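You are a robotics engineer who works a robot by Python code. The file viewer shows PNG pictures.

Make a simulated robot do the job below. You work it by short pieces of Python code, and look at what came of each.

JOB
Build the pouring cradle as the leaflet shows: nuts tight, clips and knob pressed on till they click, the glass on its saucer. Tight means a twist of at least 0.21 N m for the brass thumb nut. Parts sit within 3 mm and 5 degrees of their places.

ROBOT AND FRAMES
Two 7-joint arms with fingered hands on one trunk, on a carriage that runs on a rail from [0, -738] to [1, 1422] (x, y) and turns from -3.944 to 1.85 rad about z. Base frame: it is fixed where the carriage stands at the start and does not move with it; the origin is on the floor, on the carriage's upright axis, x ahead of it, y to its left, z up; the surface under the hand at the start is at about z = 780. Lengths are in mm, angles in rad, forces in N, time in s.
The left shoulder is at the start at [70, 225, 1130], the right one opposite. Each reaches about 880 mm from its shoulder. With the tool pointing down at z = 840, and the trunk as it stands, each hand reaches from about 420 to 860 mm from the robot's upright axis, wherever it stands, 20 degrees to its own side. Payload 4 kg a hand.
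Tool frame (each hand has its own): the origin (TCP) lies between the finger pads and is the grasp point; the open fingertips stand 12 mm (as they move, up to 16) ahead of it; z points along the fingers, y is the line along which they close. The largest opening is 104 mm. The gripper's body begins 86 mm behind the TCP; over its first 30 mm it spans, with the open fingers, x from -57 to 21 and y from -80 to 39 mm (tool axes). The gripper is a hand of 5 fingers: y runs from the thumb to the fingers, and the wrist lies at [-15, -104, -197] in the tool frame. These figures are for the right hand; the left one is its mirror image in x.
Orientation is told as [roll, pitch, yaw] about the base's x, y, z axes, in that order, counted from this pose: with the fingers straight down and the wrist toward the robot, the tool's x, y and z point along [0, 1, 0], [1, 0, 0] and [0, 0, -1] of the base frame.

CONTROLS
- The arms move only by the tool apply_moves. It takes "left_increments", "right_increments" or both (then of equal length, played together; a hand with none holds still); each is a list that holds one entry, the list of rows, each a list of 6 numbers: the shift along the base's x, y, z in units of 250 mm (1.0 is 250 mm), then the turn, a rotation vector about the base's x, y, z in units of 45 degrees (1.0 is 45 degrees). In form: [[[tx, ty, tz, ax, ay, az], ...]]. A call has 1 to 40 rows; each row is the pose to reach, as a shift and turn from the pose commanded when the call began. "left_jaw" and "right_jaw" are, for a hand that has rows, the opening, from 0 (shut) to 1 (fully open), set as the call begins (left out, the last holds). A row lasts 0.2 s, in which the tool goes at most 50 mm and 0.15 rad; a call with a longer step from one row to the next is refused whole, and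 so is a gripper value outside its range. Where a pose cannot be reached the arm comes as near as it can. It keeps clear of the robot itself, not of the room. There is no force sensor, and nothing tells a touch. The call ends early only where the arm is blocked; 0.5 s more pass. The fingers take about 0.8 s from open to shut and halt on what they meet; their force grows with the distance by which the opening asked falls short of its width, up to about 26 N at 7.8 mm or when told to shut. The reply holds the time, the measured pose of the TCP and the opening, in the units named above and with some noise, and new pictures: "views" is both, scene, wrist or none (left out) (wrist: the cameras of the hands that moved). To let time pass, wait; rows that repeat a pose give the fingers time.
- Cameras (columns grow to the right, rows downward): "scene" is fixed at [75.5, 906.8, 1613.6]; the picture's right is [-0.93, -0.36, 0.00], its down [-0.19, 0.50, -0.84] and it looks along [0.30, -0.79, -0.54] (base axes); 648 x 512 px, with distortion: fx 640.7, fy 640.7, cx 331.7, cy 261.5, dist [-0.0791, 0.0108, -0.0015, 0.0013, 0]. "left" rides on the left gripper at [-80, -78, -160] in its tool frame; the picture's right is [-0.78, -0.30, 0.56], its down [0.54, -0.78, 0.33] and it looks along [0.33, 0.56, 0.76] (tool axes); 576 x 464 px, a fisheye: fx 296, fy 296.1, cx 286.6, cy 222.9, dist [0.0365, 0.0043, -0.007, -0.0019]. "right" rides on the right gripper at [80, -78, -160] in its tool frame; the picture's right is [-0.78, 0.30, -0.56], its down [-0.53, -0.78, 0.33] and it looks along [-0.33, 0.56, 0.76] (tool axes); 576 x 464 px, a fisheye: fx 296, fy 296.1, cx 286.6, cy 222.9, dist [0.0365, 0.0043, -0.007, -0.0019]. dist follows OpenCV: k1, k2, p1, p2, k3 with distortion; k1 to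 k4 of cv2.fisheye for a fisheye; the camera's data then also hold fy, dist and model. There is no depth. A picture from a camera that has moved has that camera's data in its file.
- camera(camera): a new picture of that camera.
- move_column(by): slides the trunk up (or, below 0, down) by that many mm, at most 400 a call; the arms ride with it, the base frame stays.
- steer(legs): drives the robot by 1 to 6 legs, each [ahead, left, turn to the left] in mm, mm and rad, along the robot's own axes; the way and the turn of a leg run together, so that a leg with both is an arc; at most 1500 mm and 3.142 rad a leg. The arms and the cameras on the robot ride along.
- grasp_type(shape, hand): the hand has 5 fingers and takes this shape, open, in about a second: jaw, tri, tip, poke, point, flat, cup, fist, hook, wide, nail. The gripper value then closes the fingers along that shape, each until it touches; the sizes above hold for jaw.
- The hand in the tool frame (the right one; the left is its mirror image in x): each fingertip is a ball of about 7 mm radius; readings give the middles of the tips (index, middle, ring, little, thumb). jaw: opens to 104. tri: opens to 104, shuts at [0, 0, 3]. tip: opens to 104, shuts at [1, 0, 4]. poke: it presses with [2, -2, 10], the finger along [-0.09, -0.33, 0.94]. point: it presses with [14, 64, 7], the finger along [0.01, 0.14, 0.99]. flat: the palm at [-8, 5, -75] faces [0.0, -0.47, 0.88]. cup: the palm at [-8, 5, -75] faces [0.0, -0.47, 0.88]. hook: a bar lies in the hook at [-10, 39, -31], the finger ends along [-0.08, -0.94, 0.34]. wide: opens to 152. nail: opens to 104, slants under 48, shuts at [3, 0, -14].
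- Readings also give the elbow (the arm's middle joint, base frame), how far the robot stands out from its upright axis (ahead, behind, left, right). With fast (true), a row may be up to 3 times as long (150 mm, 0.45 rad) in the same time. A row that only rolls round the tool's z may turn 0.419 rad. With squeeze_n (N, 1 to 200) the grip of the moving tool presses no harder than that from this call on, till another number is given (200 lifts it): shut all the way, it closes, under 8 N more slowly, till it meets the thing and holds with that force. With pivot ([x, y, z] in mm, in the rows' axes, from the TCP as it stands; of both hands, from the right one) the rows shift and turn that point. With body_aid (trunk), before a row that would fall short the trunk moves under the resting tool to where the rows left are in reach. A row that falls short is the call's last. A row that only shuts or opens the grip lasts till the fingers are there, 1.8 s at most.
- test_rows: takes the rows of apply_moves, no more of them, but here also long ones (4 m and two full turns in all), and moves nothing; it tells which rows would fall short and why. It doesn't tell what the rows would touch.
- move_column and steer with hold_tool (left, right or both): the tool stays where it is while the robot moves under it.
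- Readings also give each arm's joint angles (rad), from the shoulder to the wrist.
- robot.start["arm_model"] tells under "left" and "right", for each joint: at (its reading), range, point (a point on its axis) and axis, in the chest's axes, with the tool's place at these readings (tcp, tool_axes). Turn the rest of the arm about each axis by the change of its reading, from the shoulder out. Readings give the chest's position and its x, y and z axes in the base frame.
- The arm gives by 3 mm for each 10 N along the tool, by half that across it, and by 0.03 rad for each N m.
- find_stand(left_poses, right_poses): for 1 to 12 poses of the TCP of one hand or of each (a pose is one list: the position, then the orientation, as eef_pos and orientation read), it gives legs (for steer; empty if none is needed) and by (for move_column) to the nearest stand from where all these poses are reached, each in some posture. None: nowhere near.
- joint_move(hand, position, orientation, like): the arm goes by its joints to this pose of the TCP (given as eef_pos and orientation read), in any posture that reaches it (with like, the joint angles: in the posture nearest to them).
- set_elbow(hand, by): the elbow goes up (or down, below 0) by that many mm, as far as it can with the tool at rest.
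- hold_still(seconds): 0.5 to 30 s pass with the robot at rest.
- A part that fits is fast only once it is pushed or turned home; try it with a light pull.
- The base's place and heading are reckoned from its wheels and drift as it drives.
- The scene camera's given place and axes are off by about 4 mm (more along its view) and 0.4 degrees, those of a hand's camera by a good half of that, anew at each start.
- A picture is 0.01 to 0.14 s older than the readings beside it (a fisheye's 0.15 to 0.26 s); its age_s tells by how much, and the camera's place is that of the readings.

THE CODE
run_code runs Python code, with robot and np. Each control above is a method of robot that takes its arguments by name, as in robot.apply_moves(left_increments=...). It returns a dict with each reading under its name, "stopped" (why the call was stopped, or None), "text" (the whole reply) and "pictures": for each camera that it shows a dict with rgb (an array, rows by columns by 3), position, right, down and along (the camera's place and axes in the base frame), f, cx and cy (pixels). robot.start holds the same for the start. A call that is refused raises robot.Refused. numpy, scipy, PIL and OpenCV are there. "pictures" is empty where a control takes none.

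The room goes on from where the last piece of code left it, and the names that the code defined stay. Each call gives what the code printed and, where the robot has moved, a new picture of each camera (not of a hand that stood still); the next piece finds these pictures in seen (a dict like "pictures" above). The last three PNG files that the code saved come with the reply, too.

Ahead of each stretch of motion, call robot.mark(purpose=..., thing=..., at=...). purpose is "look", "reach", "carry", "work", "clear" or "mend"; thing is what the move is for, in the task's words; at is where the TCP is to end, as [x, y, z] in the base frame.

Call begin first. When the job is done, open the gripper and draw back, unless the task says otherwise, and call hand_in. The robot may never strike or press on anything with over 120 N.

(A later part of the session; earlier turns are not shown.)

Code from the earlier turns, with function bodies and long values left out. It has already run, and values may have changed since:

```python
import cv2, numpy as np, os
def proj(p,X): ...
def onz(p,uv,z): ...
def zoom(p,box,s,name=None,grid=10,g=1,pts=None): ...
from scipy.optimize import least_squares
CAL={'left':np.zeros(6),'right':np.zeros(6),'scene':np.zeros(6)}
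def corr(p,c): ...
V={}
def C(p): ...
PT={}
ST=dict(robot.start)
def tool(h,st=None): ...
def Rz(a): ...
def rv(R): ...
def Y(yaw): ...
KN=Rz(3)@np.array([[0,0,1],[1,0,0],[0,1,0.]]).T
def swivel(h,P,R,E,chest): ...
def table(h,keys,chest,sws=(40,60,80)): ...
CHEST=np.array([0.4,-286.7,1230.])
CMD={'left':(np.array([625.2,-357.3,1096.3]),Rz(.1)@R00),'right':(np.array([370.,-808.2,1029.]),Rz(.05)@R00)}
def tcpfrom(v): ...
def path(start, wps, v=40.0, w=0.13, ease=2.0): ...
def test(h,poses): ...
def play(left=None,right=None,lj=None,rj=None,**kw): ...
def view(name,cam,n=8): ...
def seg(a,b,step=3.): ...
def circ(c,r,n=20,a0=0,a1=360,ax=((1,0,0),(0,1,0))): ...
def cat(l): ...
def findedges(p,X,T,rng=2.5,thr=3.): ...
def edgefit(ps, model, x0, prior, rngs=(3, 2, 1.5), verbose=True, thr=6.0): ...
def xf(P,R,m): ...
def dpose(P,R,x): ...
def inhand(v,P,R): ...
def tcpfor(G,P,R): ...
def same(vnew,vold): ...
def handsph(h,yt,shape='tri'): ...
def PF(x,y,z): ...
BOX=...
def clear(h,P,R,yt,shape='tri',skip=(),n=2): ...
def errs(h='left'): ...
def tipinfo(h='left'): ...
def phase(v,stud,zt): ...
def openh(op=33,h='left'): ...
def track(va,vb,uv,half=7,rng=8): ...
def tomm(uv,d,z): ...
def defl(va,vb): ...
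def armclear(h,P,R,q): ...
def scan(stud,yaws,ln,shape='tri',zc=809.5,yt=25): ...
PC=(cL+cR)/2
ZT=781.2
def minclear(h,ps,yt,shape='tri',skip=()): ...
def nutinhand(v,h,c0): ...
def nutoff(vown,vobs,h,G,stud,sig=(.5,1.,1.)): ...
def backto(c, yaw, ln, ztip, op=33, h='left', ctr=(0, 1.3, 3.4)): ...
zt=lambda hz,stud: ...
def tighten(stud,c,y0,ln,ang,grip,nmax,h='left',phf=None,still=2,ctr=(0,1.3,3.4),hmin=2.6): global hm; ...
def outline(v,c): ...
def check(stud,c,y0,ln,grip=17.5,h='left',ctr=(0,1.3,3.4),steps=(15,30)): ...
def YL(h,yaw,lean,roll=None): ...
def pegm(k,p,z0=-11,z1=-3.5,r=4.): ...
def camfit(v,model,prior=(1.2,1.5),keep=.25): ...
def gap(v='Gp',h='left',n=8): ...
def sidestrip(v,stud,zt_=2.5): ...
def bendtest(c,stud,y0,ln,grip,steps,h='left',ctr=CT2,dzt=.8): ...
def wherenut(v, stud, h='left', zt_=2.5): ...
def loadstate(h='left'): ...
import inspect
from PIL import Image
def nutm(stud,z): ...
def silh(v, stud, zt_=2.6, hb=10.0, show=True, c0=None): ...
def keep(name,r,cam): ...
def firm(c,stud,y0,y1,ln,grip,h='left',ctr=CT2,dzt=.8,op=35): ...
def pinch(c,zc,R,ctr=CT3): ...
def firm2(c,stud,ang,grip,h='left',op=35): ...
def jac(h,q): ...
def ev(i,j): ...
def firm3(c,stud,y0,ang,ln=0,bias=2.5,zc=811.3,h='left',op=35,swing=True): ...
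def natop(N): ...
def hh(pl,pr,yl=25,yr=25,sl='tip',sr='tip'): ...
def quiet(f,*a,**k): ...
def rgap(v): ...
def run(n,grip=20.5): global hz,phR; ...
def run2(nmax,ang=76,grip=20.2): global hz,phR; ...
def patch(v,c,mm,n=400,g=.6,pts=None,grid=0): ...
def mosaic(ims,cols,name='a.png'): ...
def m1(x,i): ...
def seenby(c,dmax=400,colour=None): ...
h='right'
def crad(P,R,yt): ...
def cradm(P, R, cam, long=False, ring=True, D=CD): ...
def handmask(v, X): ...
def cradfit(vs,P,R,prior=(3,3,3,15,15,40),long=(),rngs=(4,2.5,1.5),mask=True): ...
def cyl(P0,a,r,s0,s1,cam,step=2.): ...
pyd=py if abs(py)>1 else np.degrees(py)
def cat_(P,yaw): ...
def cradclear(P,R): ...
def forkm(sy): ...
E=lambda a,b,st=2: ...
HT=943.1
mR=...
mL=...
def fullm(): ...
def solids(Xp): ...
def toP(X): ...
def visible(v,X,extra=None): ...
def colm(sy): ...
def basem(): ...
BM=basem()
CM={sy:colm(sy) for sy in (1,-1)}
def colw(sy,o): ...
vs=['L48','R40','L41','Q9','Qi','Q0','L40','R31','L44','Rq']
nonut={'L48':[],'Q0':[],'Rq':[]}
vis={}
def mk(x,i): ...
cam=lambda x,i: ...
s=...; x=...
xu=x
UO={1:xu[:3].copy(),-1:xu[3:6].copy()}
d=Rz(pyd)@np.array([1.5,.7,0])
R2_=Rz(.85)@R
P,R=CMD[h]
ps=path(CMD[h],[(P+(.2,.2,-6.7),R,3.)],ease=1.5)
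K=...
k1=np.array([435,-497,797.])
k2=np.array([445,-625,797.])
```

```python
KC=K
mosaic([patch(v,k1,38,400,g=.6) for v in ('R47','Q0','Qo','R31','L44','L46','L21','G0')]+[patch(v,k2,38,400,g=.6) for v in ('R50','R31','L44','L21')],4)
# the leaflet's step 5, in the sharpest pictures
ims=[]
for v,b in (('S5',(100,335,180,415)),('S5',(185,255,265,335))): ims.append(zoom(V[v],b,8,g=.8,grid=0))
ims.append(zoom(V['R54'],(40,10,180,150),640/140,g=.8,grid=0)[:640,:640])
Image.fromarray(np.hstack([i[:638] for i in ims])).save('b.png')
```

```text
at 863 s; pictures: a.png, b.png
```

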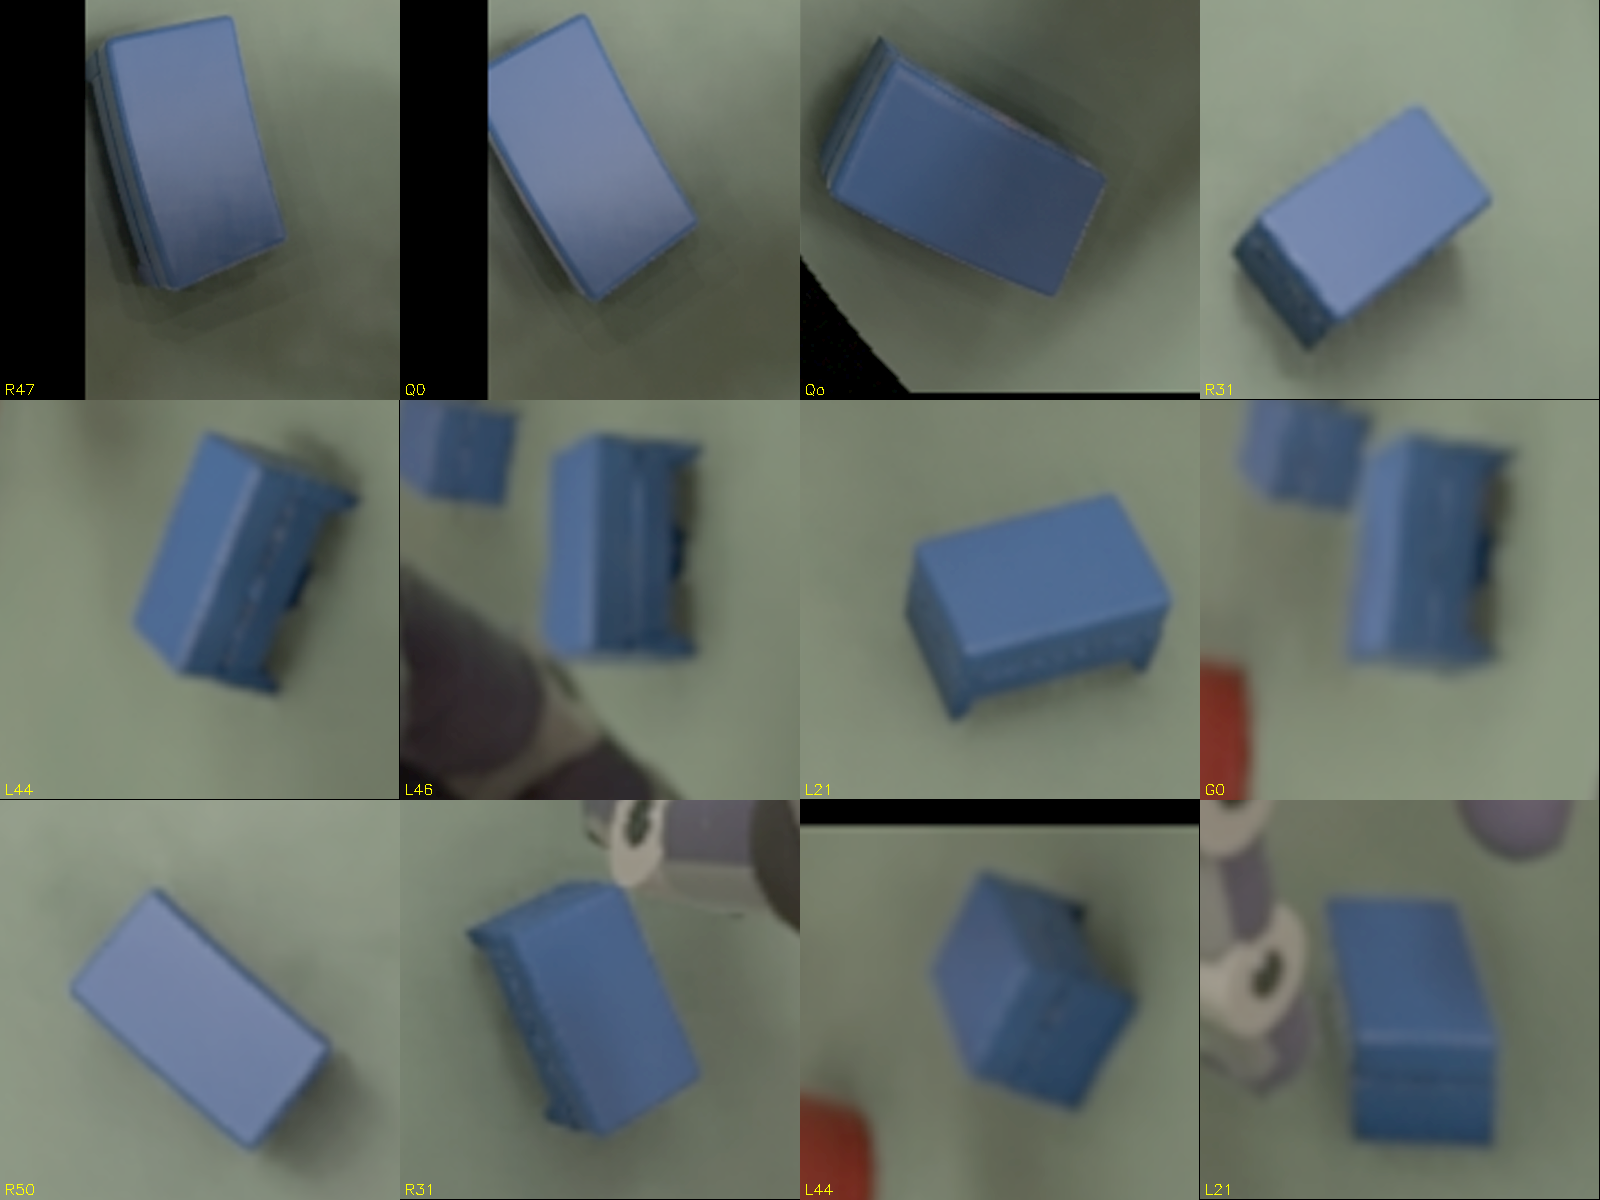

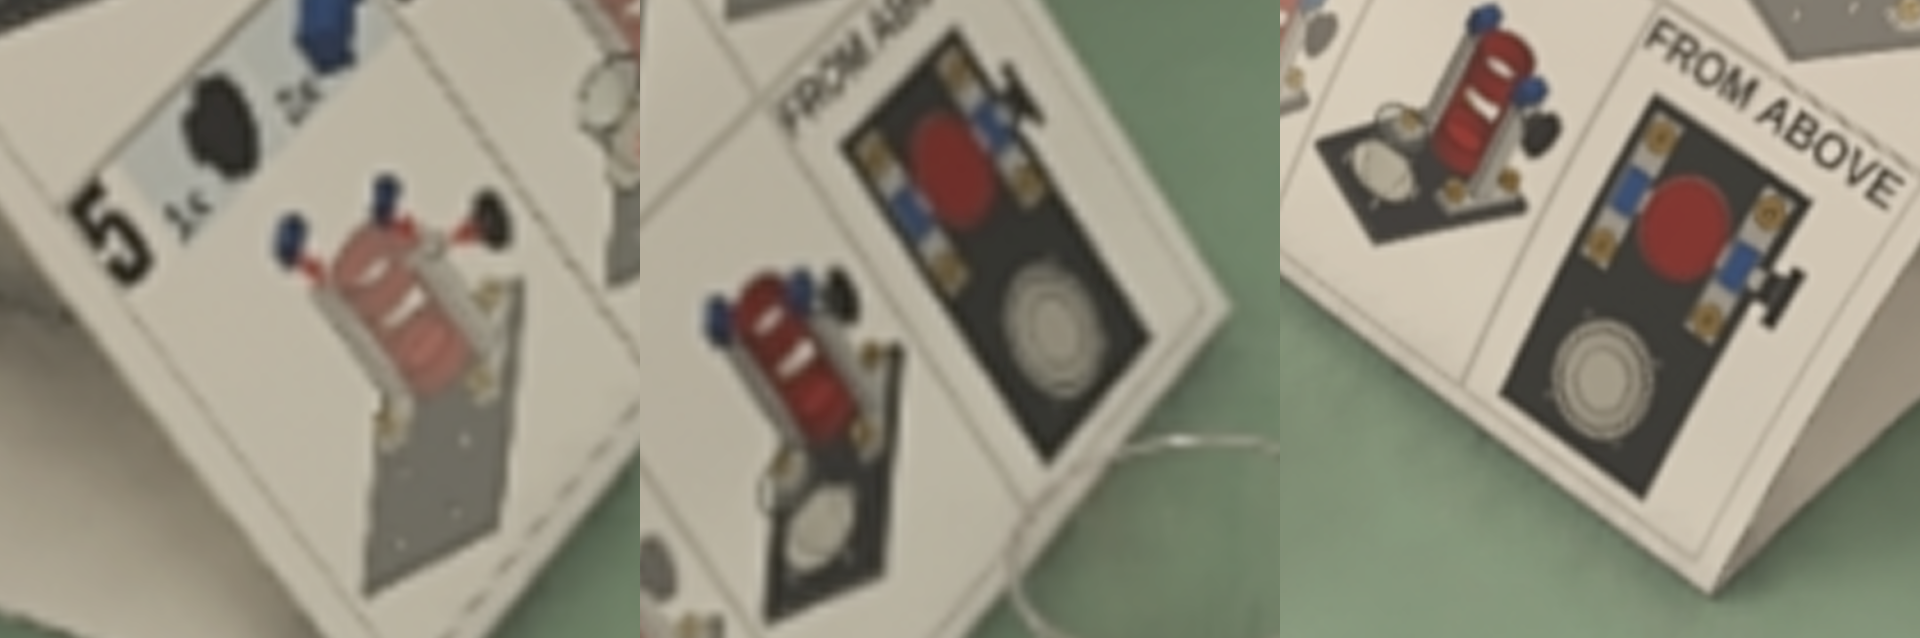

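```python
def clipm(D,cam=None,sides=True):
    # in the clip's frame: origin in the middle of the top, x along the long side; cam (in that frame) picks the edges that show
    a,b,H,hs=D; S=lambda p,q,n:(np.array(p,float)+np.linspace(0,1,n)[:,None]*(np.array(q,float)-p),np.tile((np.array(q,float)-p)/np.linalg.norm(np.array(q,float)-p),(n,1)))
    l=[]
    for s in (-1,1): l+=[S((-a+2,s*b,0),(a-2,s*b,0),16),S((s*a,-b+2,0),(s*a,b-2,0),9)]
    if sides and cam is not None:
        for sx in (-1,1):
            for sy in (-1,1):
                if (sx*cam[0]>22)!=(sy*cam[1]>12): l+=[S((sx*a,sy*b,-2),(sx*a,sy*b,-H+3),9)]
            if sx*cam[0]>45: l+=[S((sx*a,-b+2,-H),(sx*a,b-2,-H),9)]
            if sx*cam[1]>35: l+=[S((-a+9,sx*b,-hs),(-8,sx*b,-hs),4),S((8,sx*b,-hs),(a-9,sx*b,-hs),4)]
    return cat(l)
def clipfitT(vs,x0,prior):
    R0=Rz(x0[2]); cams=[R0.T@(C(v)['position']-(x0[0],x0[1],ZT+x0[5])) for v in vs]
    def m(x,i): return xf(np.array([x[0],x[1],ZT+x[5]+x[7]])+x[8+3*i:11+3*i],Rz(x[2]),clipm(x[3:7],cams[i]))
    n=len(vs); x=edgefit([C(v) for v in vs],m,list(x0)+[0]+[0]*3*n,list(prior)+[.5]+[.8]*3*n,rngs=(5,3,2,1.5),verbose=False,thr=4); print(x[:8],x[8:].reshape(-1,3).round(1).tolist())
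    return x,[patch(v,np.array([x[0],x[1],796]),38,400,g=.6,pts=m(x,i)[0]) for i,v in enumerate(vs)]
p=C('R31'); 
def cornersof(v,uv,z=807): X=onz(C(v),np.array(uv,float),z); print(X.mean(0),X,np.degrees(np.arctan2(*(X[1]-X[0])[1::-1])),np.linalg.norm(X[1]-X[0]),np.linalg.norm(X[2]-X[1]))
cornersof('R40',[(173,225),(207.5,201),(223.5,220.5),(189.5,246)])
cornersof('R53',[(72,321),(105,351),(94,366),(60,336)])
```

```text
[ 426.86 -501.63  807.  ] [[ 405.03 -501.54  807.  ]
 [ 438.36 -483.46  807.  ]
 [ 449.03 -501.84  807.  ]
 [ 415.   -519.7   807.  ]] 28.475338882145685 37.92121107590597 21.255845341245095
[ 447.36 -626.44  807.  ] [[ 453.44 -606.59  807.  ]
 [ 457.73 -643.77  807.  ]
 [ 441.49 -646.33  807.  ]
 [ 436.79 -609.06  807.  ]] -83.43192592666652 37.425110934555875 16.438813809708
at 863 s; pictures: none, as the robot has not moved
```

```python
x1,i1=clipfitT(['R31','Qo','L44','L46','L21','R47'],[427,-501.5,28.5,20,11,26,18],[4,4,5,3,3,4,4])
x2,i2=clipfitT(['R53','R31','L44','L21','R50','R58'],[447.4,-626.4,96.5,*x1[3:7]],[4,4,5,.3,.3,.3,.3])
mosaic(i1+i2,4)
```

```text
[ 427.69 -500.2    28.83   20.08   11.74   22.01   15.08    0.11] [[0.5, 0.3, 0.1], [0.3, 0.5, 1.4], [-1.8, 0.3, 0.0], [-1.2, -1.0, 0.1], [0.4, -0.1, -0.2], [-0.2, -1.0, -0.2]]
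[ 443.49 -626.36   97.22   20.46   11.68   20.77   15.17    0.26] [[-0.3, 0.6, -8.2], [0.5, 0.3, -0.2], [-2.0, -0.4, 0.8], [0.2, -0.2, 0.4], [-0.8, -0.5, -7.8], [0.5, 0.3, 0.2]]
at 863 s; pictures: a.png
```

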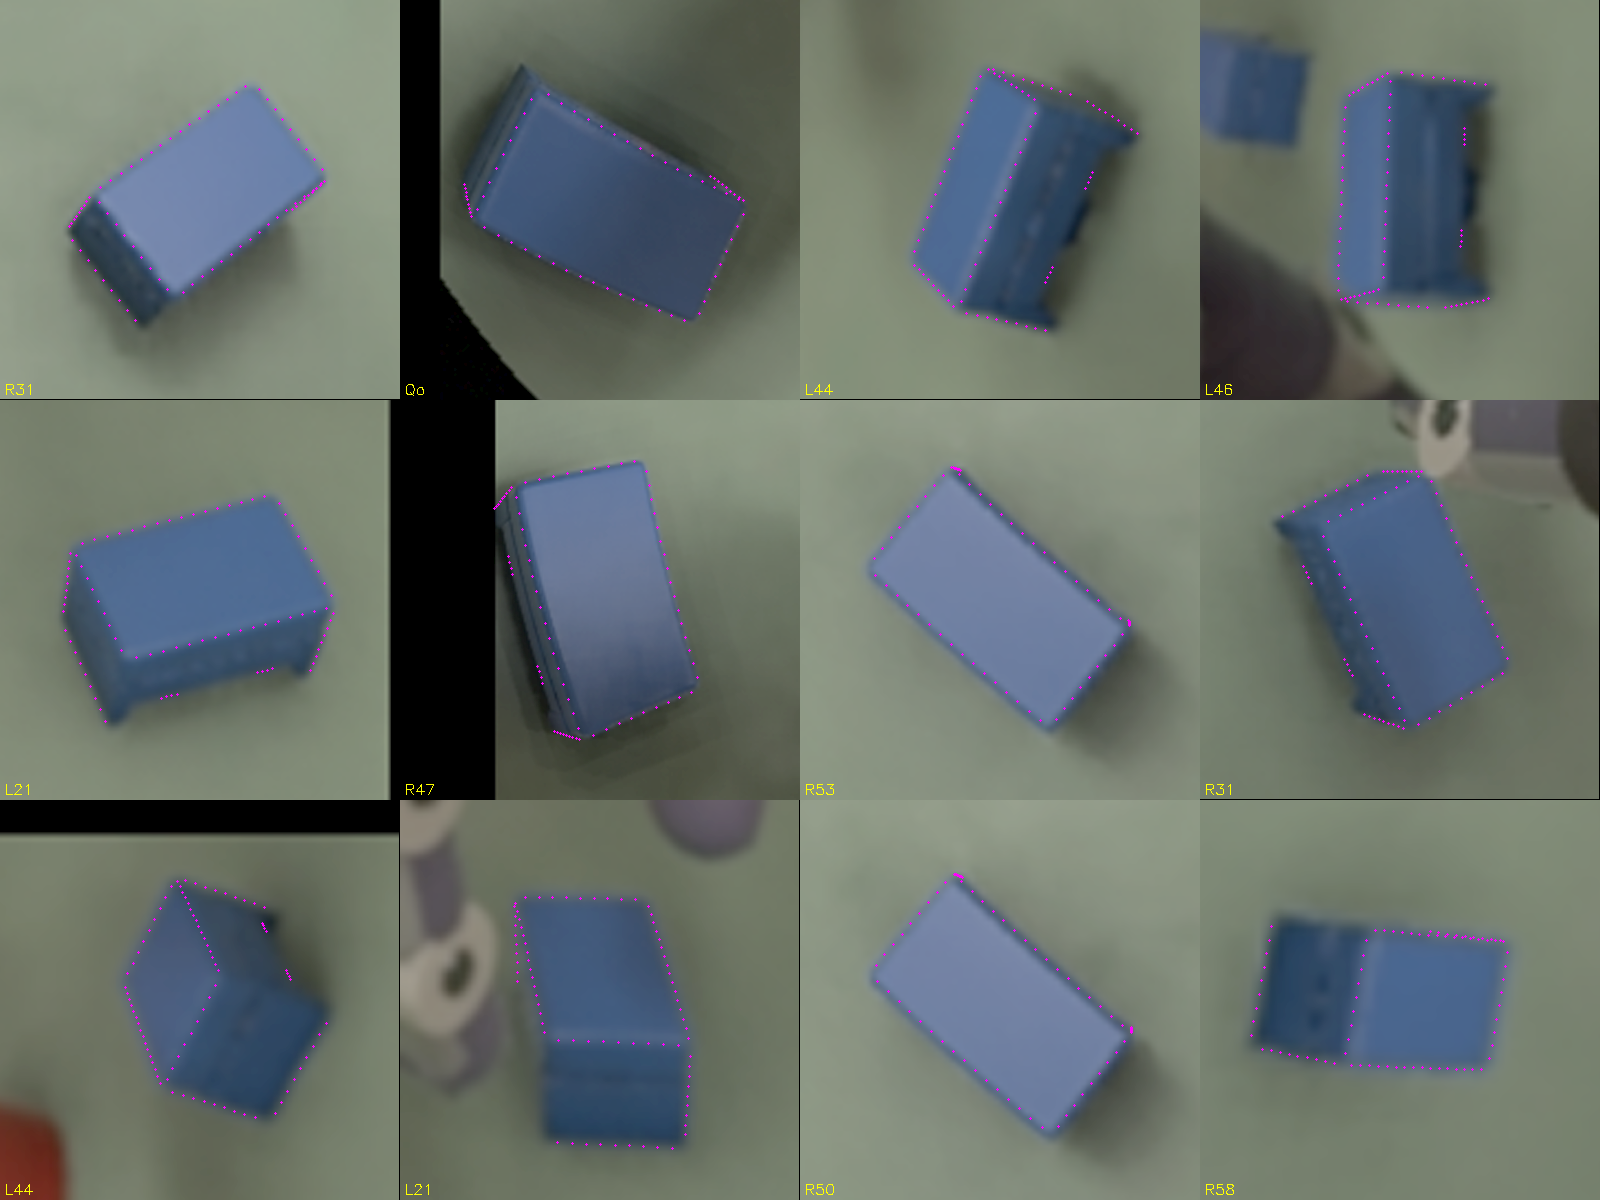

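```python
CL1=(np.array([427.7,-500.2,803.3]),28.8); CL2=(np.array([444.0,-626.4,803.3]),97.2); CLD=np.array([20.1,11.72,22.,15.1])
print('swivel now',swivel(h,*CMD[h],np.array(ST['right_elbow']),CHEST))
table(h,[('c1',CL1[0],Y(28.8)),('c1up',CL1[0]+(0,0,170),Y(15)),('fL',PF(0,62,985),Y(3.3)),('fLdn',PF(0,62,947),Y(3.3)),('c2',CL2[0],Y(97.2)),('c2b',CL2[0]+(0,60,150),Y(50)),('fR',PF(0,-62,985),Y(3.3)),('fRdn',PF(0,-62,947),Y(3.3))],CHEST,sws=(55,70,85,100))
print(KN)
table(h,[('kn%d'%y,(314,-487,806),Y(y)) for y in (3,45,93)]+[('press',PF(0,-125,924),KN)],CHEST,sws=(30,45,60,75))
```

```text
swivel now 105.9672287413173
     c1  | -0.0  0.8 -0.4  2.1  0.6 -1.0  0.1 z978 m0.4 |  0.1  1.0 -0.6  2.1  0.6 -0.9  0.4 z1027 m0.4 |  0.5  1.1 -1.1  2.1  0.5 -0.8  0.6 z1082 m0.4 |  1.0  1.2 -1.7  2.1  0.4 -0.7  1.0 z1137 m0.4
   c1up  |  0.3  0.9 -0.4  2.4  0.7 -1.5  0.6 z1030 m0.1 |  0.6  1.1 -0.7  2.4  0.8 -1.4  0.8 z1099 m0.1 |  1.1  1.2 -1.3  2.4  0.8 -1.2  1.0 z1174 m0.1 |  1.8  1.2 -2.1  2.4  0.8 -1.0  1.2 z1251 m0.1
     fL  |  1.0  0.2 -1.2  1.9  0.5 -1.8  1.3 z1062 m0.2 |  1.2  0.2 -1.4  1.9  0.6 -1.7  1.4 z1122 m0.3 |  1.4  0.2 -1.6  1.9  0.8 -1.6  1.6 z1188 m0.4 |  1.7  0.2 -1.8  1.9  0.9 -1.4  1.8 z1255 m0.6
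   fLdn  |  1.0  0.2 -1.2  1.9  0.4 -1.8  1.2 z1038 m0.2 |  1.2  0.2 -1.4  1.9  0.6 -1.7  1.4 z1096 m0.3 |  1.4  0.2 -1.6  1.9  0.7 -1.6  1.6 z1160 m0.4 |  1.6  0.2 -1.8  1.9  0.8 -1.4  1.8 z1226 m0.6
     c2  |  0.3  0.8 -0.3  1.5  1.5 -1.6 -1.6 z1006 m0.4 |  0.4  1.0 -0.6  1.5  1.7 -1.4 -1.6 z1050 m0.6 |  0.6  1.1 -1.0  1.5  1.9 -1.2 -1.6 z1098 m0.8 |  0.9  1.2 -1.4  1.5  2.1 -1.1 -1.7 z1137 m0.8
    c2b  |  0.1  0.9 -0.0  2.1  1.3 -1.4 -0.3 z1028 m0.4 |  0.2  1.1 -0.2  2.1  1.4 -1.2 -0.3 z1091 m0.4 |  0.5  1.3 -0.7  2.1  1.5 -0.9 -0.2 z1160 m0.4 |  1.7  1.4 -2.0  2.1  1.6 -0.7 -0.2 z1230 m0.4
     fR  |  0.9  0.5 -1.0  2.1  0.5 -1.8  1.1 z1046 m0.2 |  1.1  0.6 -1.2  2.1  0.7 -1.7  1.3 z1110 m0.4 |  1.4  0.6 -1.5  2.1  0.8 -1.5  1.5 z1180 m0.4 |  1.7  0.6 -1.8  2.1  0.9 -1.3  1.6 z1252 m0.4
   fRdn  |  0.8  0.5 -1.0  2.1  0.4 -1.7  1.1 z1025 m0.3 |  1.0  0.6 -1.3  2.1  0.6 -1.6  1.3 z1086 m0.4 |  1.3  0.6 -1.6  2.1  0.7 -1.5  1.5 z1155 m0.4 |  1.6  0.6 -1.9  2.1  0.8 -1.3  1.6 z1225 m0.4
[[ 0.    1.   -0.05]
 [ 0.    0.05  1.  ]
 [ 1.    0.    0.  ]]
    kn3  | -0.5  0.5 -0.3  2.4 -0.0 -1.2  0.5 z960 m0.1 | -0.4  0.7 -0.4  2.4 -0.1 -1.2  0.8 z986 m0.1 | -0.2  0.9 -0.7  2.4 -0.1 -1.2  1.1 z1020 m0.1 |  0.1  1.1 -1.1  2.4 -0.1 -1.3  1.3 z1058 m0.1
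   kn45  | -0.5  0.3  0.1  2.3  0.7 -1.3 -0.6 z934 m0.2 | -0.5  0.6 -0.0  2.3  0.7 -1.1 -0.4 z964 m0.2 | -0.4  0.8 -0.2  2.3  0.7 -1.0 -0.2 z1003 m0.2 | -0.3  1.0 -0.4  2.3  0.6 -0.8  0.1 z1048 m0.2
   kn93  | -0.2  0.4  0.0  2.1  1.1 -1.7 -1.3 z919 m0.3 | -0.2  0.6 -0.1  2.1  1.2 -1.5 -1.2 z954 m0.4 | -0.1  0.9 -0.3  2.1  1.3 -1.3 -1.1 z999 m0.4 |  0.1  1.0 -0.6  2.1  1.4 -1.1 -1.0 z1051 m0.4
  press  | -0.0  0.4 -0.1  1.6  1.9 -0.9  0.1 z914 m0.8 |  0.0  0.6 -0.3  1.6  2.2 -0.7 -0.1 z941 m0.7 |  0.1  0.7 -0.5  1.6  2.5 -0.6 -0.3 z977 m0.3 | ---------------------------------------------
at 863 s; pictures: none, as the robot has not moved
```

```python
BOX['ring']=((0,0,904),(43,43,40)); BOX['axle']=((0,-88,924),(9,16,9))
P,R=CMD[h]; R1_=Y(CL1[1])
wps=[(P+(0,0,42),R,18.),(np.array([470,-400,985.]),Y(12),40.),(np.array([432,-490,900.]),Y(26),40.),(CL1[0]+(0,0,24),R1_,25.)]
ps=path(CMD[h],wps); print([clear(h,*p,56,n=1) for p in ps],test(h,ps))
robot.mark(purpose='reach',thing='clip',at=(CL1[0]+(0,0,-4)).round(0).tolist())
play(right=ps+[ps[-1]]); print(ST['t'],ST['right_elbow'],ST['right_joint angles'],errs(h))
view('R60',h,16); view('L55','left',20); same('L55','L50')
def clipfit(vs,P,R,prior=(3,3,1.,10,10,50),rngs=(4,2.5,1.5),verbose=True,occl=None):
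    ms=[]
    for v in vs:
        m=clipm(CLD,R.T@(C(v)['position']-P)); k=visible(v,xf(P,R,m)[0],occl); ms.append((m[0][k],m[1][k]))
    x=edgefit([C(v) for v in vs],lambda x,i:xf(*dpose(P,R,x),ms[i]),[0]*6,prior,rngs=rngs,thr=4.,verbose=verbose); A=dpose(P,R,x)
    return A,[xf(*A,m)[0] for m in ms]
A,pp=clipfit(['R60'],CL1[0],Rz(CL1[1])); print(A[0],np.degrees(rv(A[1])))
mosaic([patch('R60',A[0],45,600,g=.6,pts=pp[0]),patch('L55',PF(0,0,915),110,600,g=.65)],2)
```

```text
['3.3:ring/idx', '6.7:ring/mid', '19.2:ring/mid', '26.7:ring/mid', '28.9:ring/idx', '29.3:colR/idx', '25.0:axle/idx', '10.3:axle/idx', '27.2:axle/idx', '44.5:axle/idx', '53.1:axle/idx', '58.7:table/idx', '42.0:table/idx', '35.7:table/idx'] every row is in reach
866.4 [233.4, -810.4, 1193.4] [1.426, 1.112, -2.162, 2.162, 0.346, -0.644, 1.208] (array([-0.21,  0.87, -1.56]), np.float64(1.344174865143377), np.float64(-0.18243966918146798))
fit [ 1.91 -0.92 -3.23  0.17 -3.18  5.8 ] sd [ 0.47  0.16  0.84  7.56 10.21  6.37] n 60 med 0.10 out 1
[ 429.61 -501.12  800.07] [-0.04 -0.18 29.13]
at 866 s; pictures: scene, right, a.png
```

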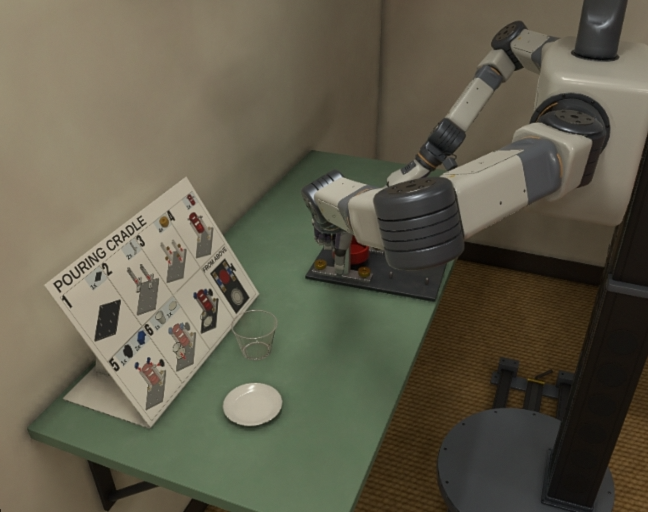

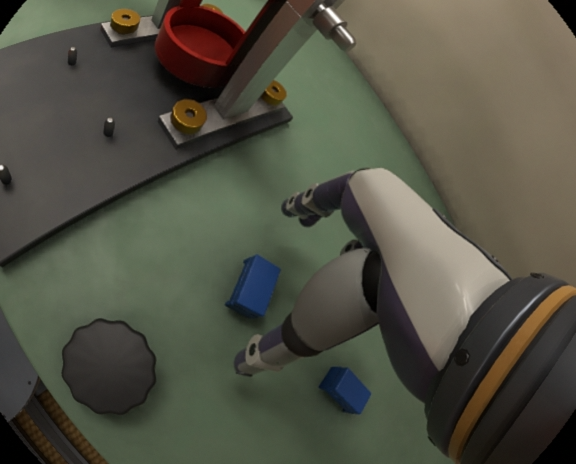

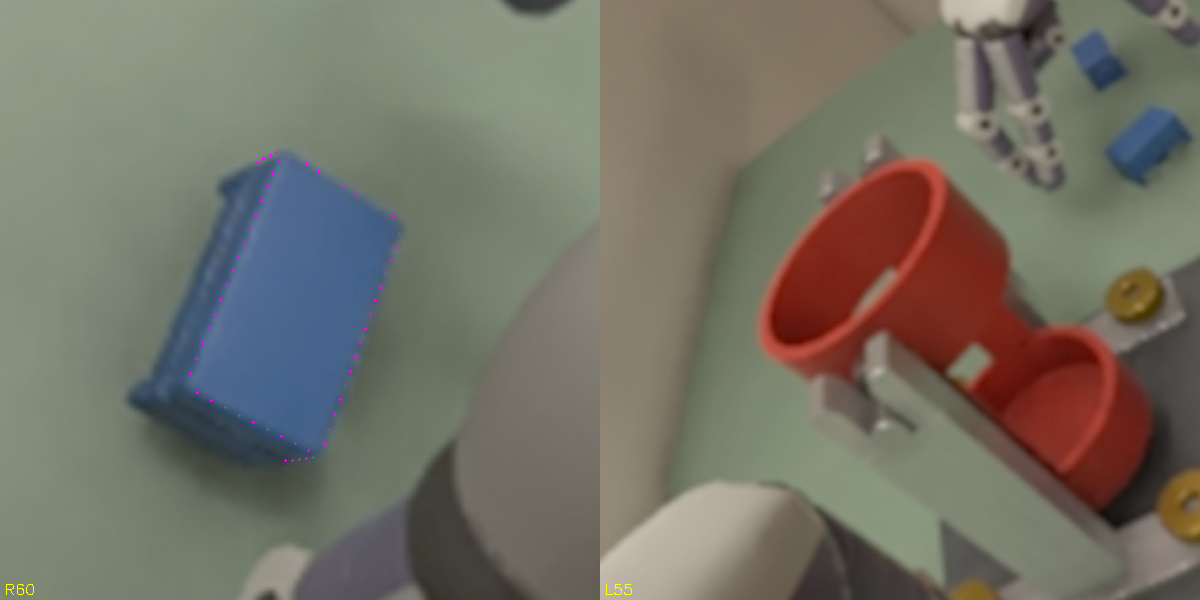

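```python
def solids(Xp):
    x,y,z=Xp[...,0],Xp[...,1],Xp[...,2]; e=.5; ins=((z<792.7-e)&(x>-219)&(x<79)&(np.abs(y)<89))|(z<780)
    for sy in (1,-1):
        yy=np.abs(y-sy*62-UO[sy][1]); xx=np.abs(x-UO[sy][0])
        ins|=(xx<15.8-e)&(yy<7.9-e)&(z<HT-e-.4)&~((xx<7+np.clip((z-937)/3,0,2)+e)&(z>918.5-e))
        ins|=(xx<67.5-e)&(yy<14.8-e)&(z<800.8-e)
        ins|=(np.hypot(np.abs(x)-52,np.abs(y-sy*62))<13.5-e)&(z<815.8-e)
    r=np.hypot(x,y); ins|=(r<43)&(r>37)&(((z<944)&(z>904))|((z>810)&(z<838))|((z>810)&(z<944)&(np.abs(x)<13)))|((r<43)&(z>810)&(z<818))
    ra=np.hypot(x,z-924); ins|=((ra<5.6)&(y<74)&(y>-103)&(r>42))|((ra<10)&(np.abs(y)<52)&(r>42))|((ra<8)&(y<-73.5)&(y>-89))
    return ins
def scenem(): return cat([BM,colw(1,UO[1]),colw(-1,UO[-1])])
def scenefit(v,occl=None,prior=(1.5,3)):
    m=scenem(); k=visible(v,m[0],occl); camfit(v,(m[0][k],m[1][k]),prior=prior); return m[0][k]
scenefit('R60'); Pt,Rt=tcpfrom('R60'); print('tcp-cmd',Pt-CMD[h][0],1e3*rv(Rt@CMD[h][1].T))
A,pp=clipfit(['R60'],CL1[0],Rz(CL1[1]),prior=(3,3,.15,5,5,50)); print(A[0],np.degrees(rv(A[1])))
yaw=np.degrees(rv(A[1])[2]); tgt=A[0]+(0,0,-7+3.5)-(Pt-CMD[h][0]); print(tgt)
ps=path(CMD[h],[(tgt,Y(yaw))],v=10); play(right=ps+[ps[-1]],rj=.52)
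view('R61',h,16); V['R61']['dv']=V['R60']['dv'].copy(); scenefit('R61'); A,pp=clipfit(['R61'],*A,prior=(3,3,.15,5,5,50)); G=inhand('R61',*A); print('in hand',G[0],np.degrees(rv(A[1])),ST['right_fingertips'],ST['right_width'])
mosaic([patch('R61',A[0],45,700,g=.6,pts=pp[0])],1)
```

```text
R60 dv [ 0.13 -0.77 -1.24 -0.32  1.23  0.51] n 182 med 0.21
tcp-cmd [-0.26  1.31  0.33] [-1.52 -1.24  0.4 ]
fit [ 0.6  -0.19  0.01 -0.7  23.22 -2.11] sd [0.11 0.07 0.15 4.16 7.87 5.52] n 85 med 0.13 out 4
[ 428.3  -500.39  803.31] [ 0.3   1.31 28.68]
[ 428.56 -501.7   799.48]
R61 dv [ 0.25  0.13  0.1  -0.3   0.28 -2.57] n 126 med 0.19
fit [ 0.19 -0.07  0.04  0.6  -4.7   4.59] sd [0.14 0.07 0.16 4.21 8.12 5.57] n 55 med 0.12 out 0
in hand [ 0.65  0.55 -4.05] [ 0.26  1.04 28.94] [[9.4, 34.0, 4.1], [-9.0, 33.9, 4.4], [-24.2, -7.7, -55.5], [-37.0, -8.2, -62.0], [-0.2, -34.8, 3.1]] 54.5
at 868 s; pictures: scene, right, a.png
```

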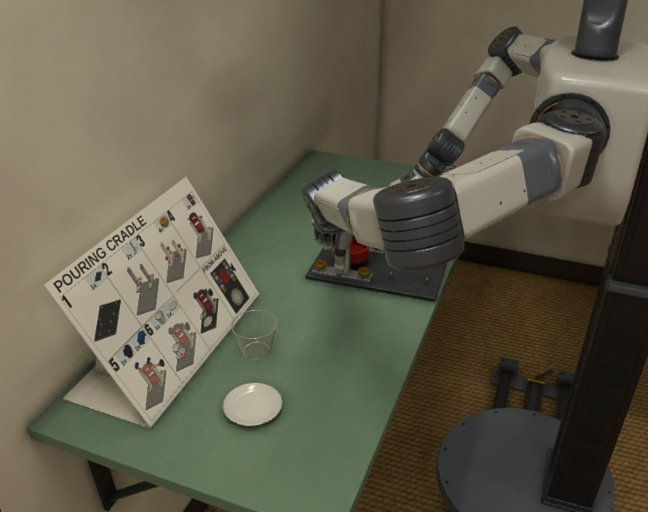

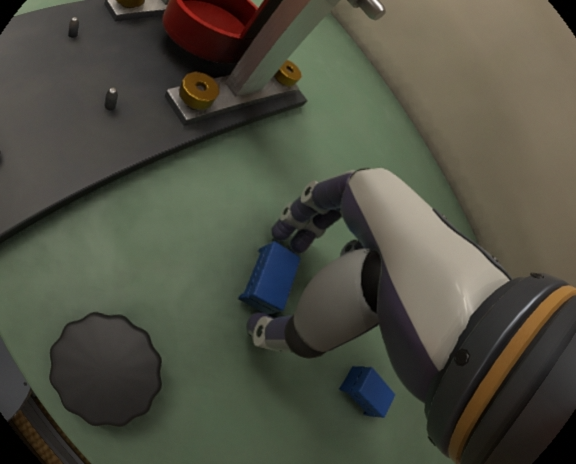

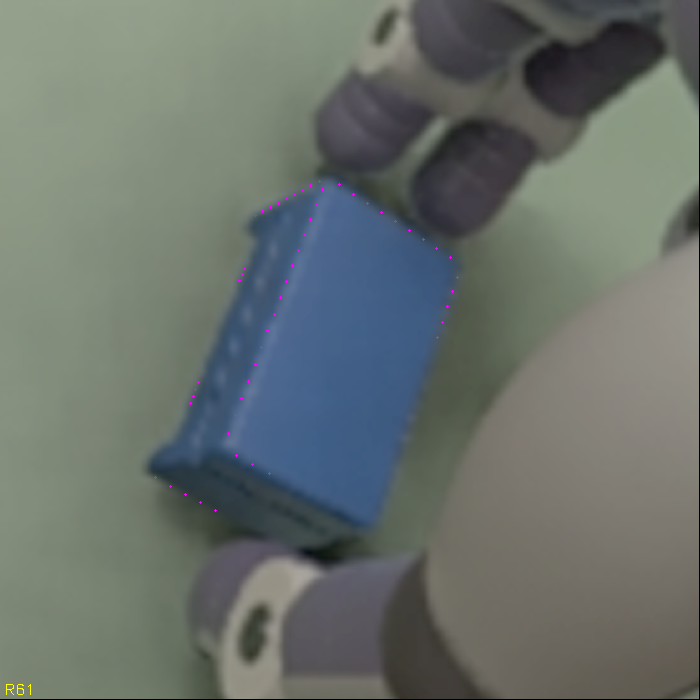

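```python
src=inspect.getsource(visible).replace('<r+5','<r+VM'); exec(src); VM=5
P,R=CMD[h]; play(right=[(P+R@np.array([.5,.5,0]),R)]*3,rj=.318); print(ST['right_width'],ST['right_fingertips'],errs(h))
view('R62',h,16); V['R62']['dv']=V['R61']['dv'].copy(); scenefit('R62'); VM=-.5
A,pp=clipfit(['R62'],A[0],Rz(np.degrees(rv(A[1])[2])),prior=(3,3,.15,5,5,50)); G1=inhand('R62',*A); print('in hand',G1[0],np.degrees(rv(A[1])))
mosaic([patch('R62',A[0],45,700,g=.6,pts=pp[0])],1)
```

```text
36.1 [[8.8, 25.1, 4.3], [-8.9, 25.0, 3.4], [-24.4, -6.1, -64.0], [-36.1, -6.5, -70.1], [-0.3, -26.7, 3.5]] (array([-0.3 , -0.84, -0.44]), np.float64(2.4747648672240308), np.float64(1.0675412920021168))
R62 dv [-0.24  0.35  0.21 -1.28 -0.13 -3.13] n 124 med 0.18
fit [-0.72 -0.57  0.04 -7.86  2.46  1.28] sd [0.15 0.09 0.16 7.67 5.56 5.66] n 55 med 0.12 out 0
in hand [ 0.43 -0.04 -4.37] [-0.41  0.25 29.01]
at 870 s; pictures: scene, right, a.png
```

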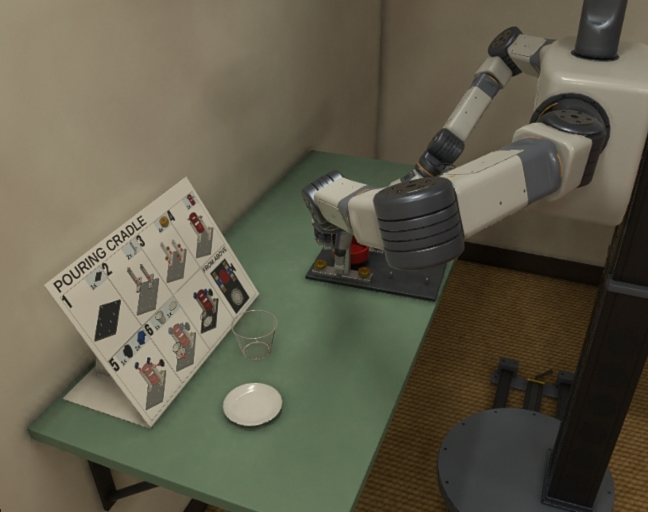

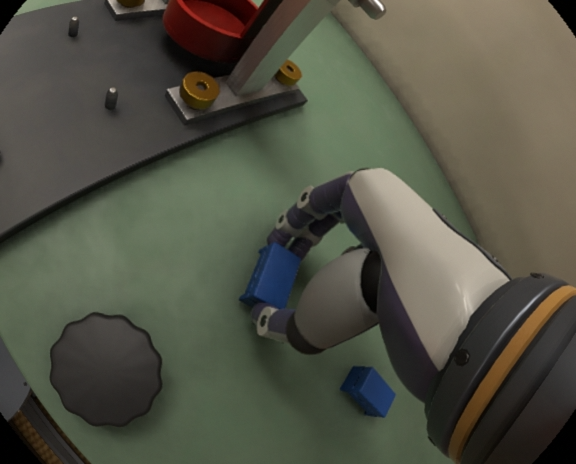

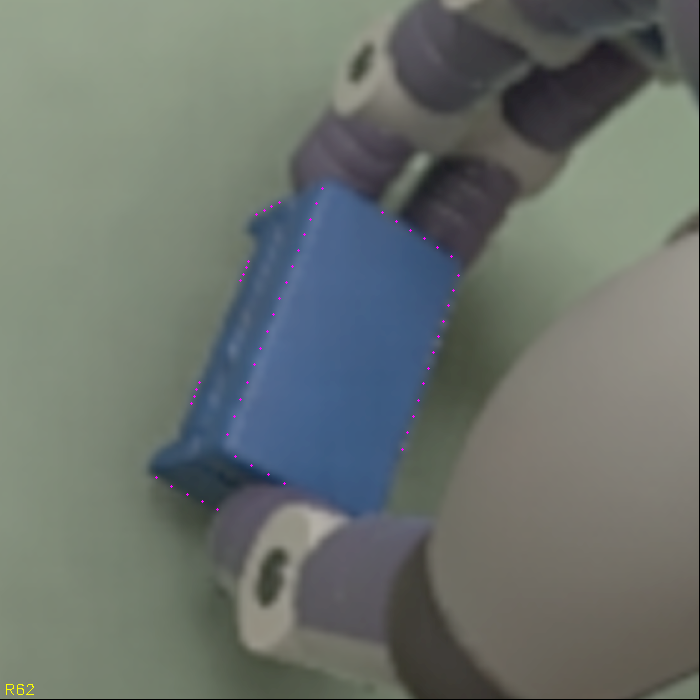

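```python
def forkc(sy,z): return PF(UO[sy][0],sy*62+UO[sy][1],z)
def clipat(G,P,yaw): return tcpfor(G,np.array(P,float),Rz(yaw))
wps=[clipat(G1,A[0]+(0,0,25),28.5)+(14,),clipat(G1,(445,-480,930),20)+(42,),clipat(G1,(470,-410,1000),10)+(42,),clipat(G1,PF(0,20,1003),pyd)+(40,),clipat(G1,forkc(1,990),pyd)+(25,),clipat(G1,forkc(1,970),pyd)+(10,)]
ps=path(CMD[h],wps)
def heldclear(P,R,off=(0,0,7),r=26):
    q=toP(P+R@np.array(off,float)); return round(min(np.linalg.norm(np.clip(np.abs(q-c)-hs,0,None))-r for k,(c,hs) in BOX.items() if k in('ring','axle','colL','colR')))
print([heldclear(*p) for p in ps],minclear(h,ps[2:],26),test(h,ps),min(hh([CMD['left']],ps,25,26,'tip','tri')))
robot.mark(purpose='carry',thing='clip',at=clipat(G1,forkc(1,951),pyd)[0].round(0).tolist())
play(right=ps+[ps[-1]]); print(ST['t'],ST['right_elbow'],ST['right_joint angles'],errs(h),ST['right_width'])
view('R63',h,16); view('L56','left',20); print([track('R62','R63',u).round(2) for u in ((272,248),(255,290),(290,262))])
def boxoccl(A,m=-.3):
    def f(S): q=(S-A[0])@A[1]; return (np.abs(q[...,0])<CLD[0]+m)&(np.abs(q[...,1])<CLD[1]+m)&(q[...,2]<m)&(q[...,2]>np.where(np.abs(q[...,0])>16,-22,np.where(np.abs(q[...,0])<6,-20,-15))-m)
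    return f
def clipmeas(vr,vl,G,sy,show=True,prior=(1.,1.,1.,12,12,12)):
    global VM
    Pt,Rt=tcpfrom(vr); A=(Pt+Rt@G[0],Rt@G[1]); VM=3; pr=scenefit(vr,boxoccl(A,1.5)); pl_=scenefit(vl,boxoccl(A,1.5)); VM=0
    Pt,Rt=tcpfrom(vr); A0=(Pt+Rt@G[0],Rt@G[1]); print('by the hand',toP(A0[0])-toP(forkc(sy,0)),np.degrees(rv(A0[1]@Rz(-pyd))))
    A,pp=clipfit([vr,vl],*A0,prior=prior,rngs=(2.5,1.5,1.2)); print('by both',toP(A[0])-toP(forkc(sy,0)),np.degrees(rv(A[1]@Rz(-pyd))))
    if show: mosaic([patch(v,forkc(sy,945),42,800,g=.6,pts=np.vstack([a,b])) for v,a,b in ((vr,pp[0],pr),(vl,pp[1],pl_))],2)
    return A
V['L56']['dv']=xu[6:12].copy()
A=clipmeas('R63','L56',G1,1)
```

```text
[119, 119, 115, 91, 68, 45, 29, 27, 21, 21, 20, 16, 9, 0, -8, -10] 13.8:ring/mid every row is in reach 92
873.5 [404.3, -567.0, 1254.4] [1.653, 0.209, -1.859, 1.915, 0.894, -1.389, 1.801] (array([-0.47, -0.47, -0.11]), np.float64(0.25481124840000313), np.float64(-1.0066299517550046)) 35.1
[array([-1.62,  5.5 ]), array([ 0.25, -0.06]), array([-5.38, -3.12])]
R63 dv [-3.18 -0.13  2.96 -1.4   6.   -0.82] n 214 med 0.35
L56 dv [-1.92 -0.62  1.28 -0.28  4.86  0.27] n 235 med 0.23
by the hand [  0.98   0.3  966.65] [-0.32 -0.12 -0.11]
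fit [-0.79  0.92  2.38 -6.18  7.59 -4.68] sd [0.14 0.1  0.14 6.05 7.48 6.19] n 104 med 0.21 out 3
by both [  0.25   1.26 969.03] [-0.68  0.32 -0.37]
at 874 s; pictures: scene, right, a.png
```

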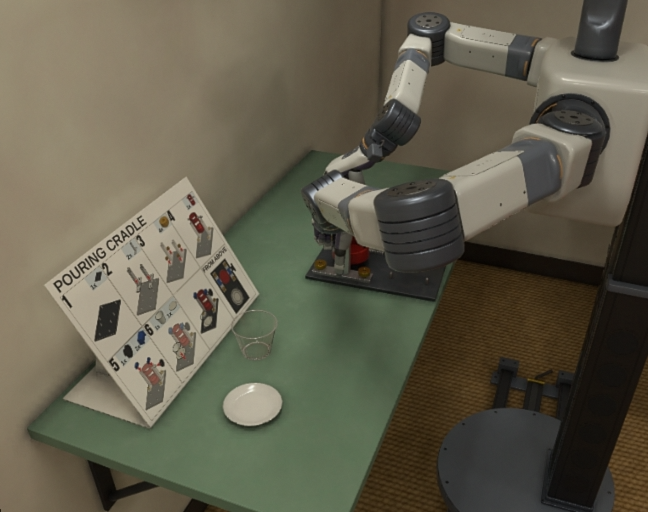

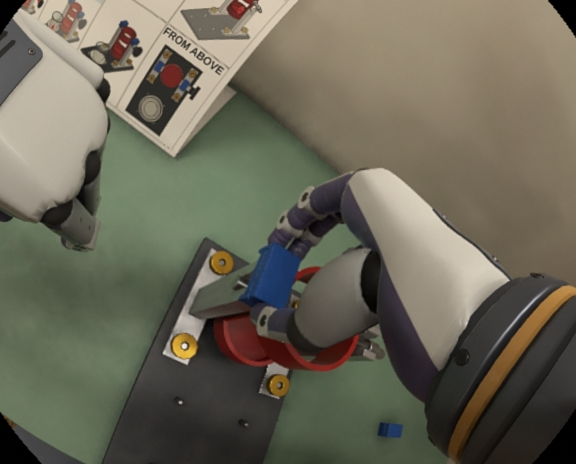

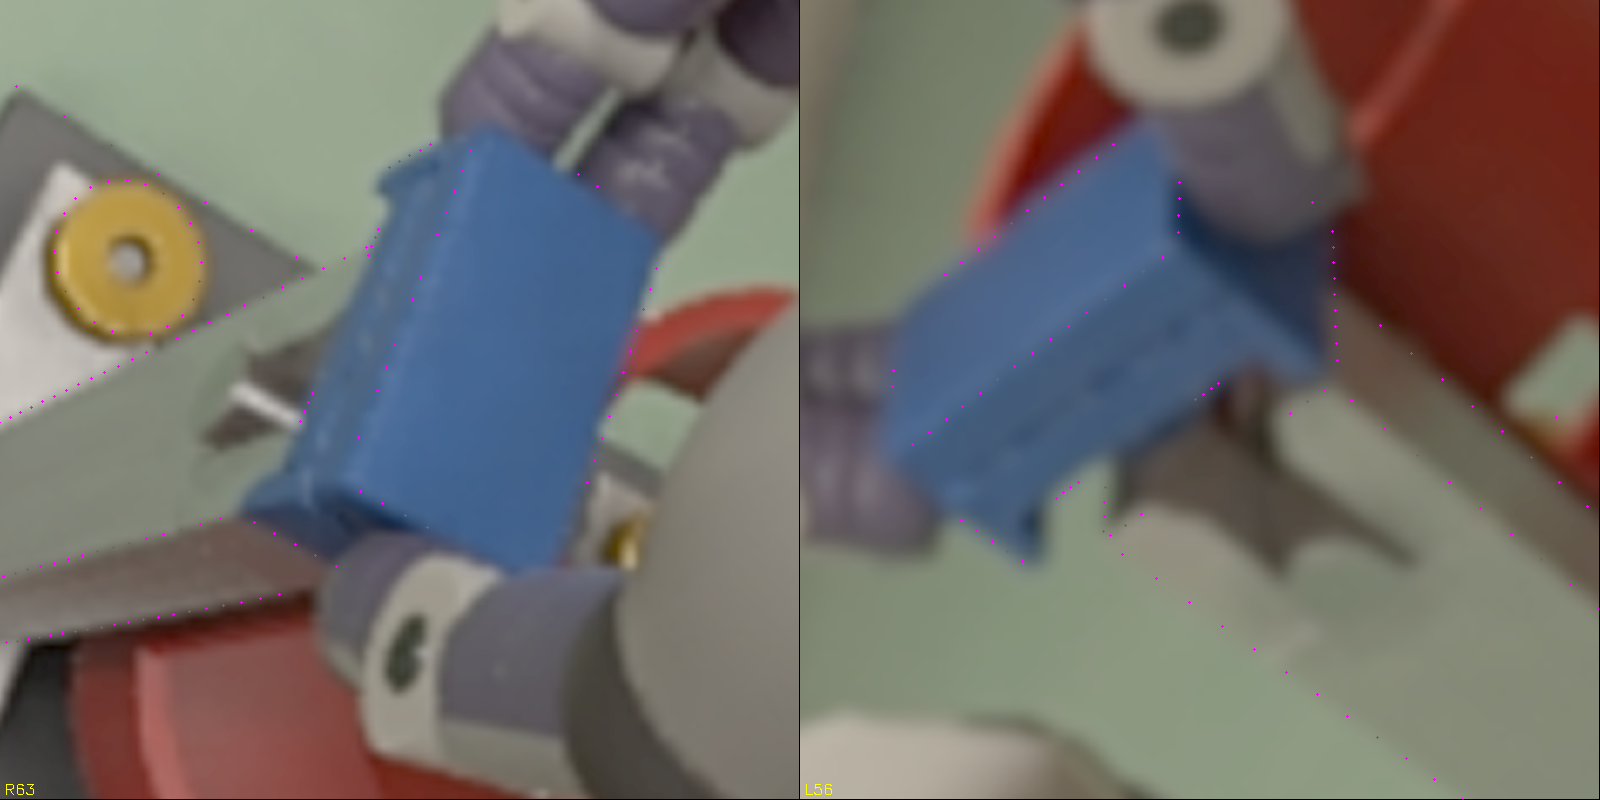

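```python
VM=3; V['R63']['dv']=np.zeros(6); p0=C('R63'); m=scenem(); k=visible('R63',m[0],boxoccl(A,1.5))
a=zoom(p0,(95,225,325,464),4,g=.6,grid=0,pts=m[0][k])
scenefit('R63',boxoccl(A,1.5)); b=zoom(C('R63'),(95,225,325,464),4,g=.6,grid=0,pts=m[0][k])
Image.fromarray(np.hstack([a,b])).save('a.png')
```

```text
R63 dv [-3.08 -0.15  2.94 -1.45  5.75 -0.68] n 212 med 0.35
at 874 s; pictures: a.png
```

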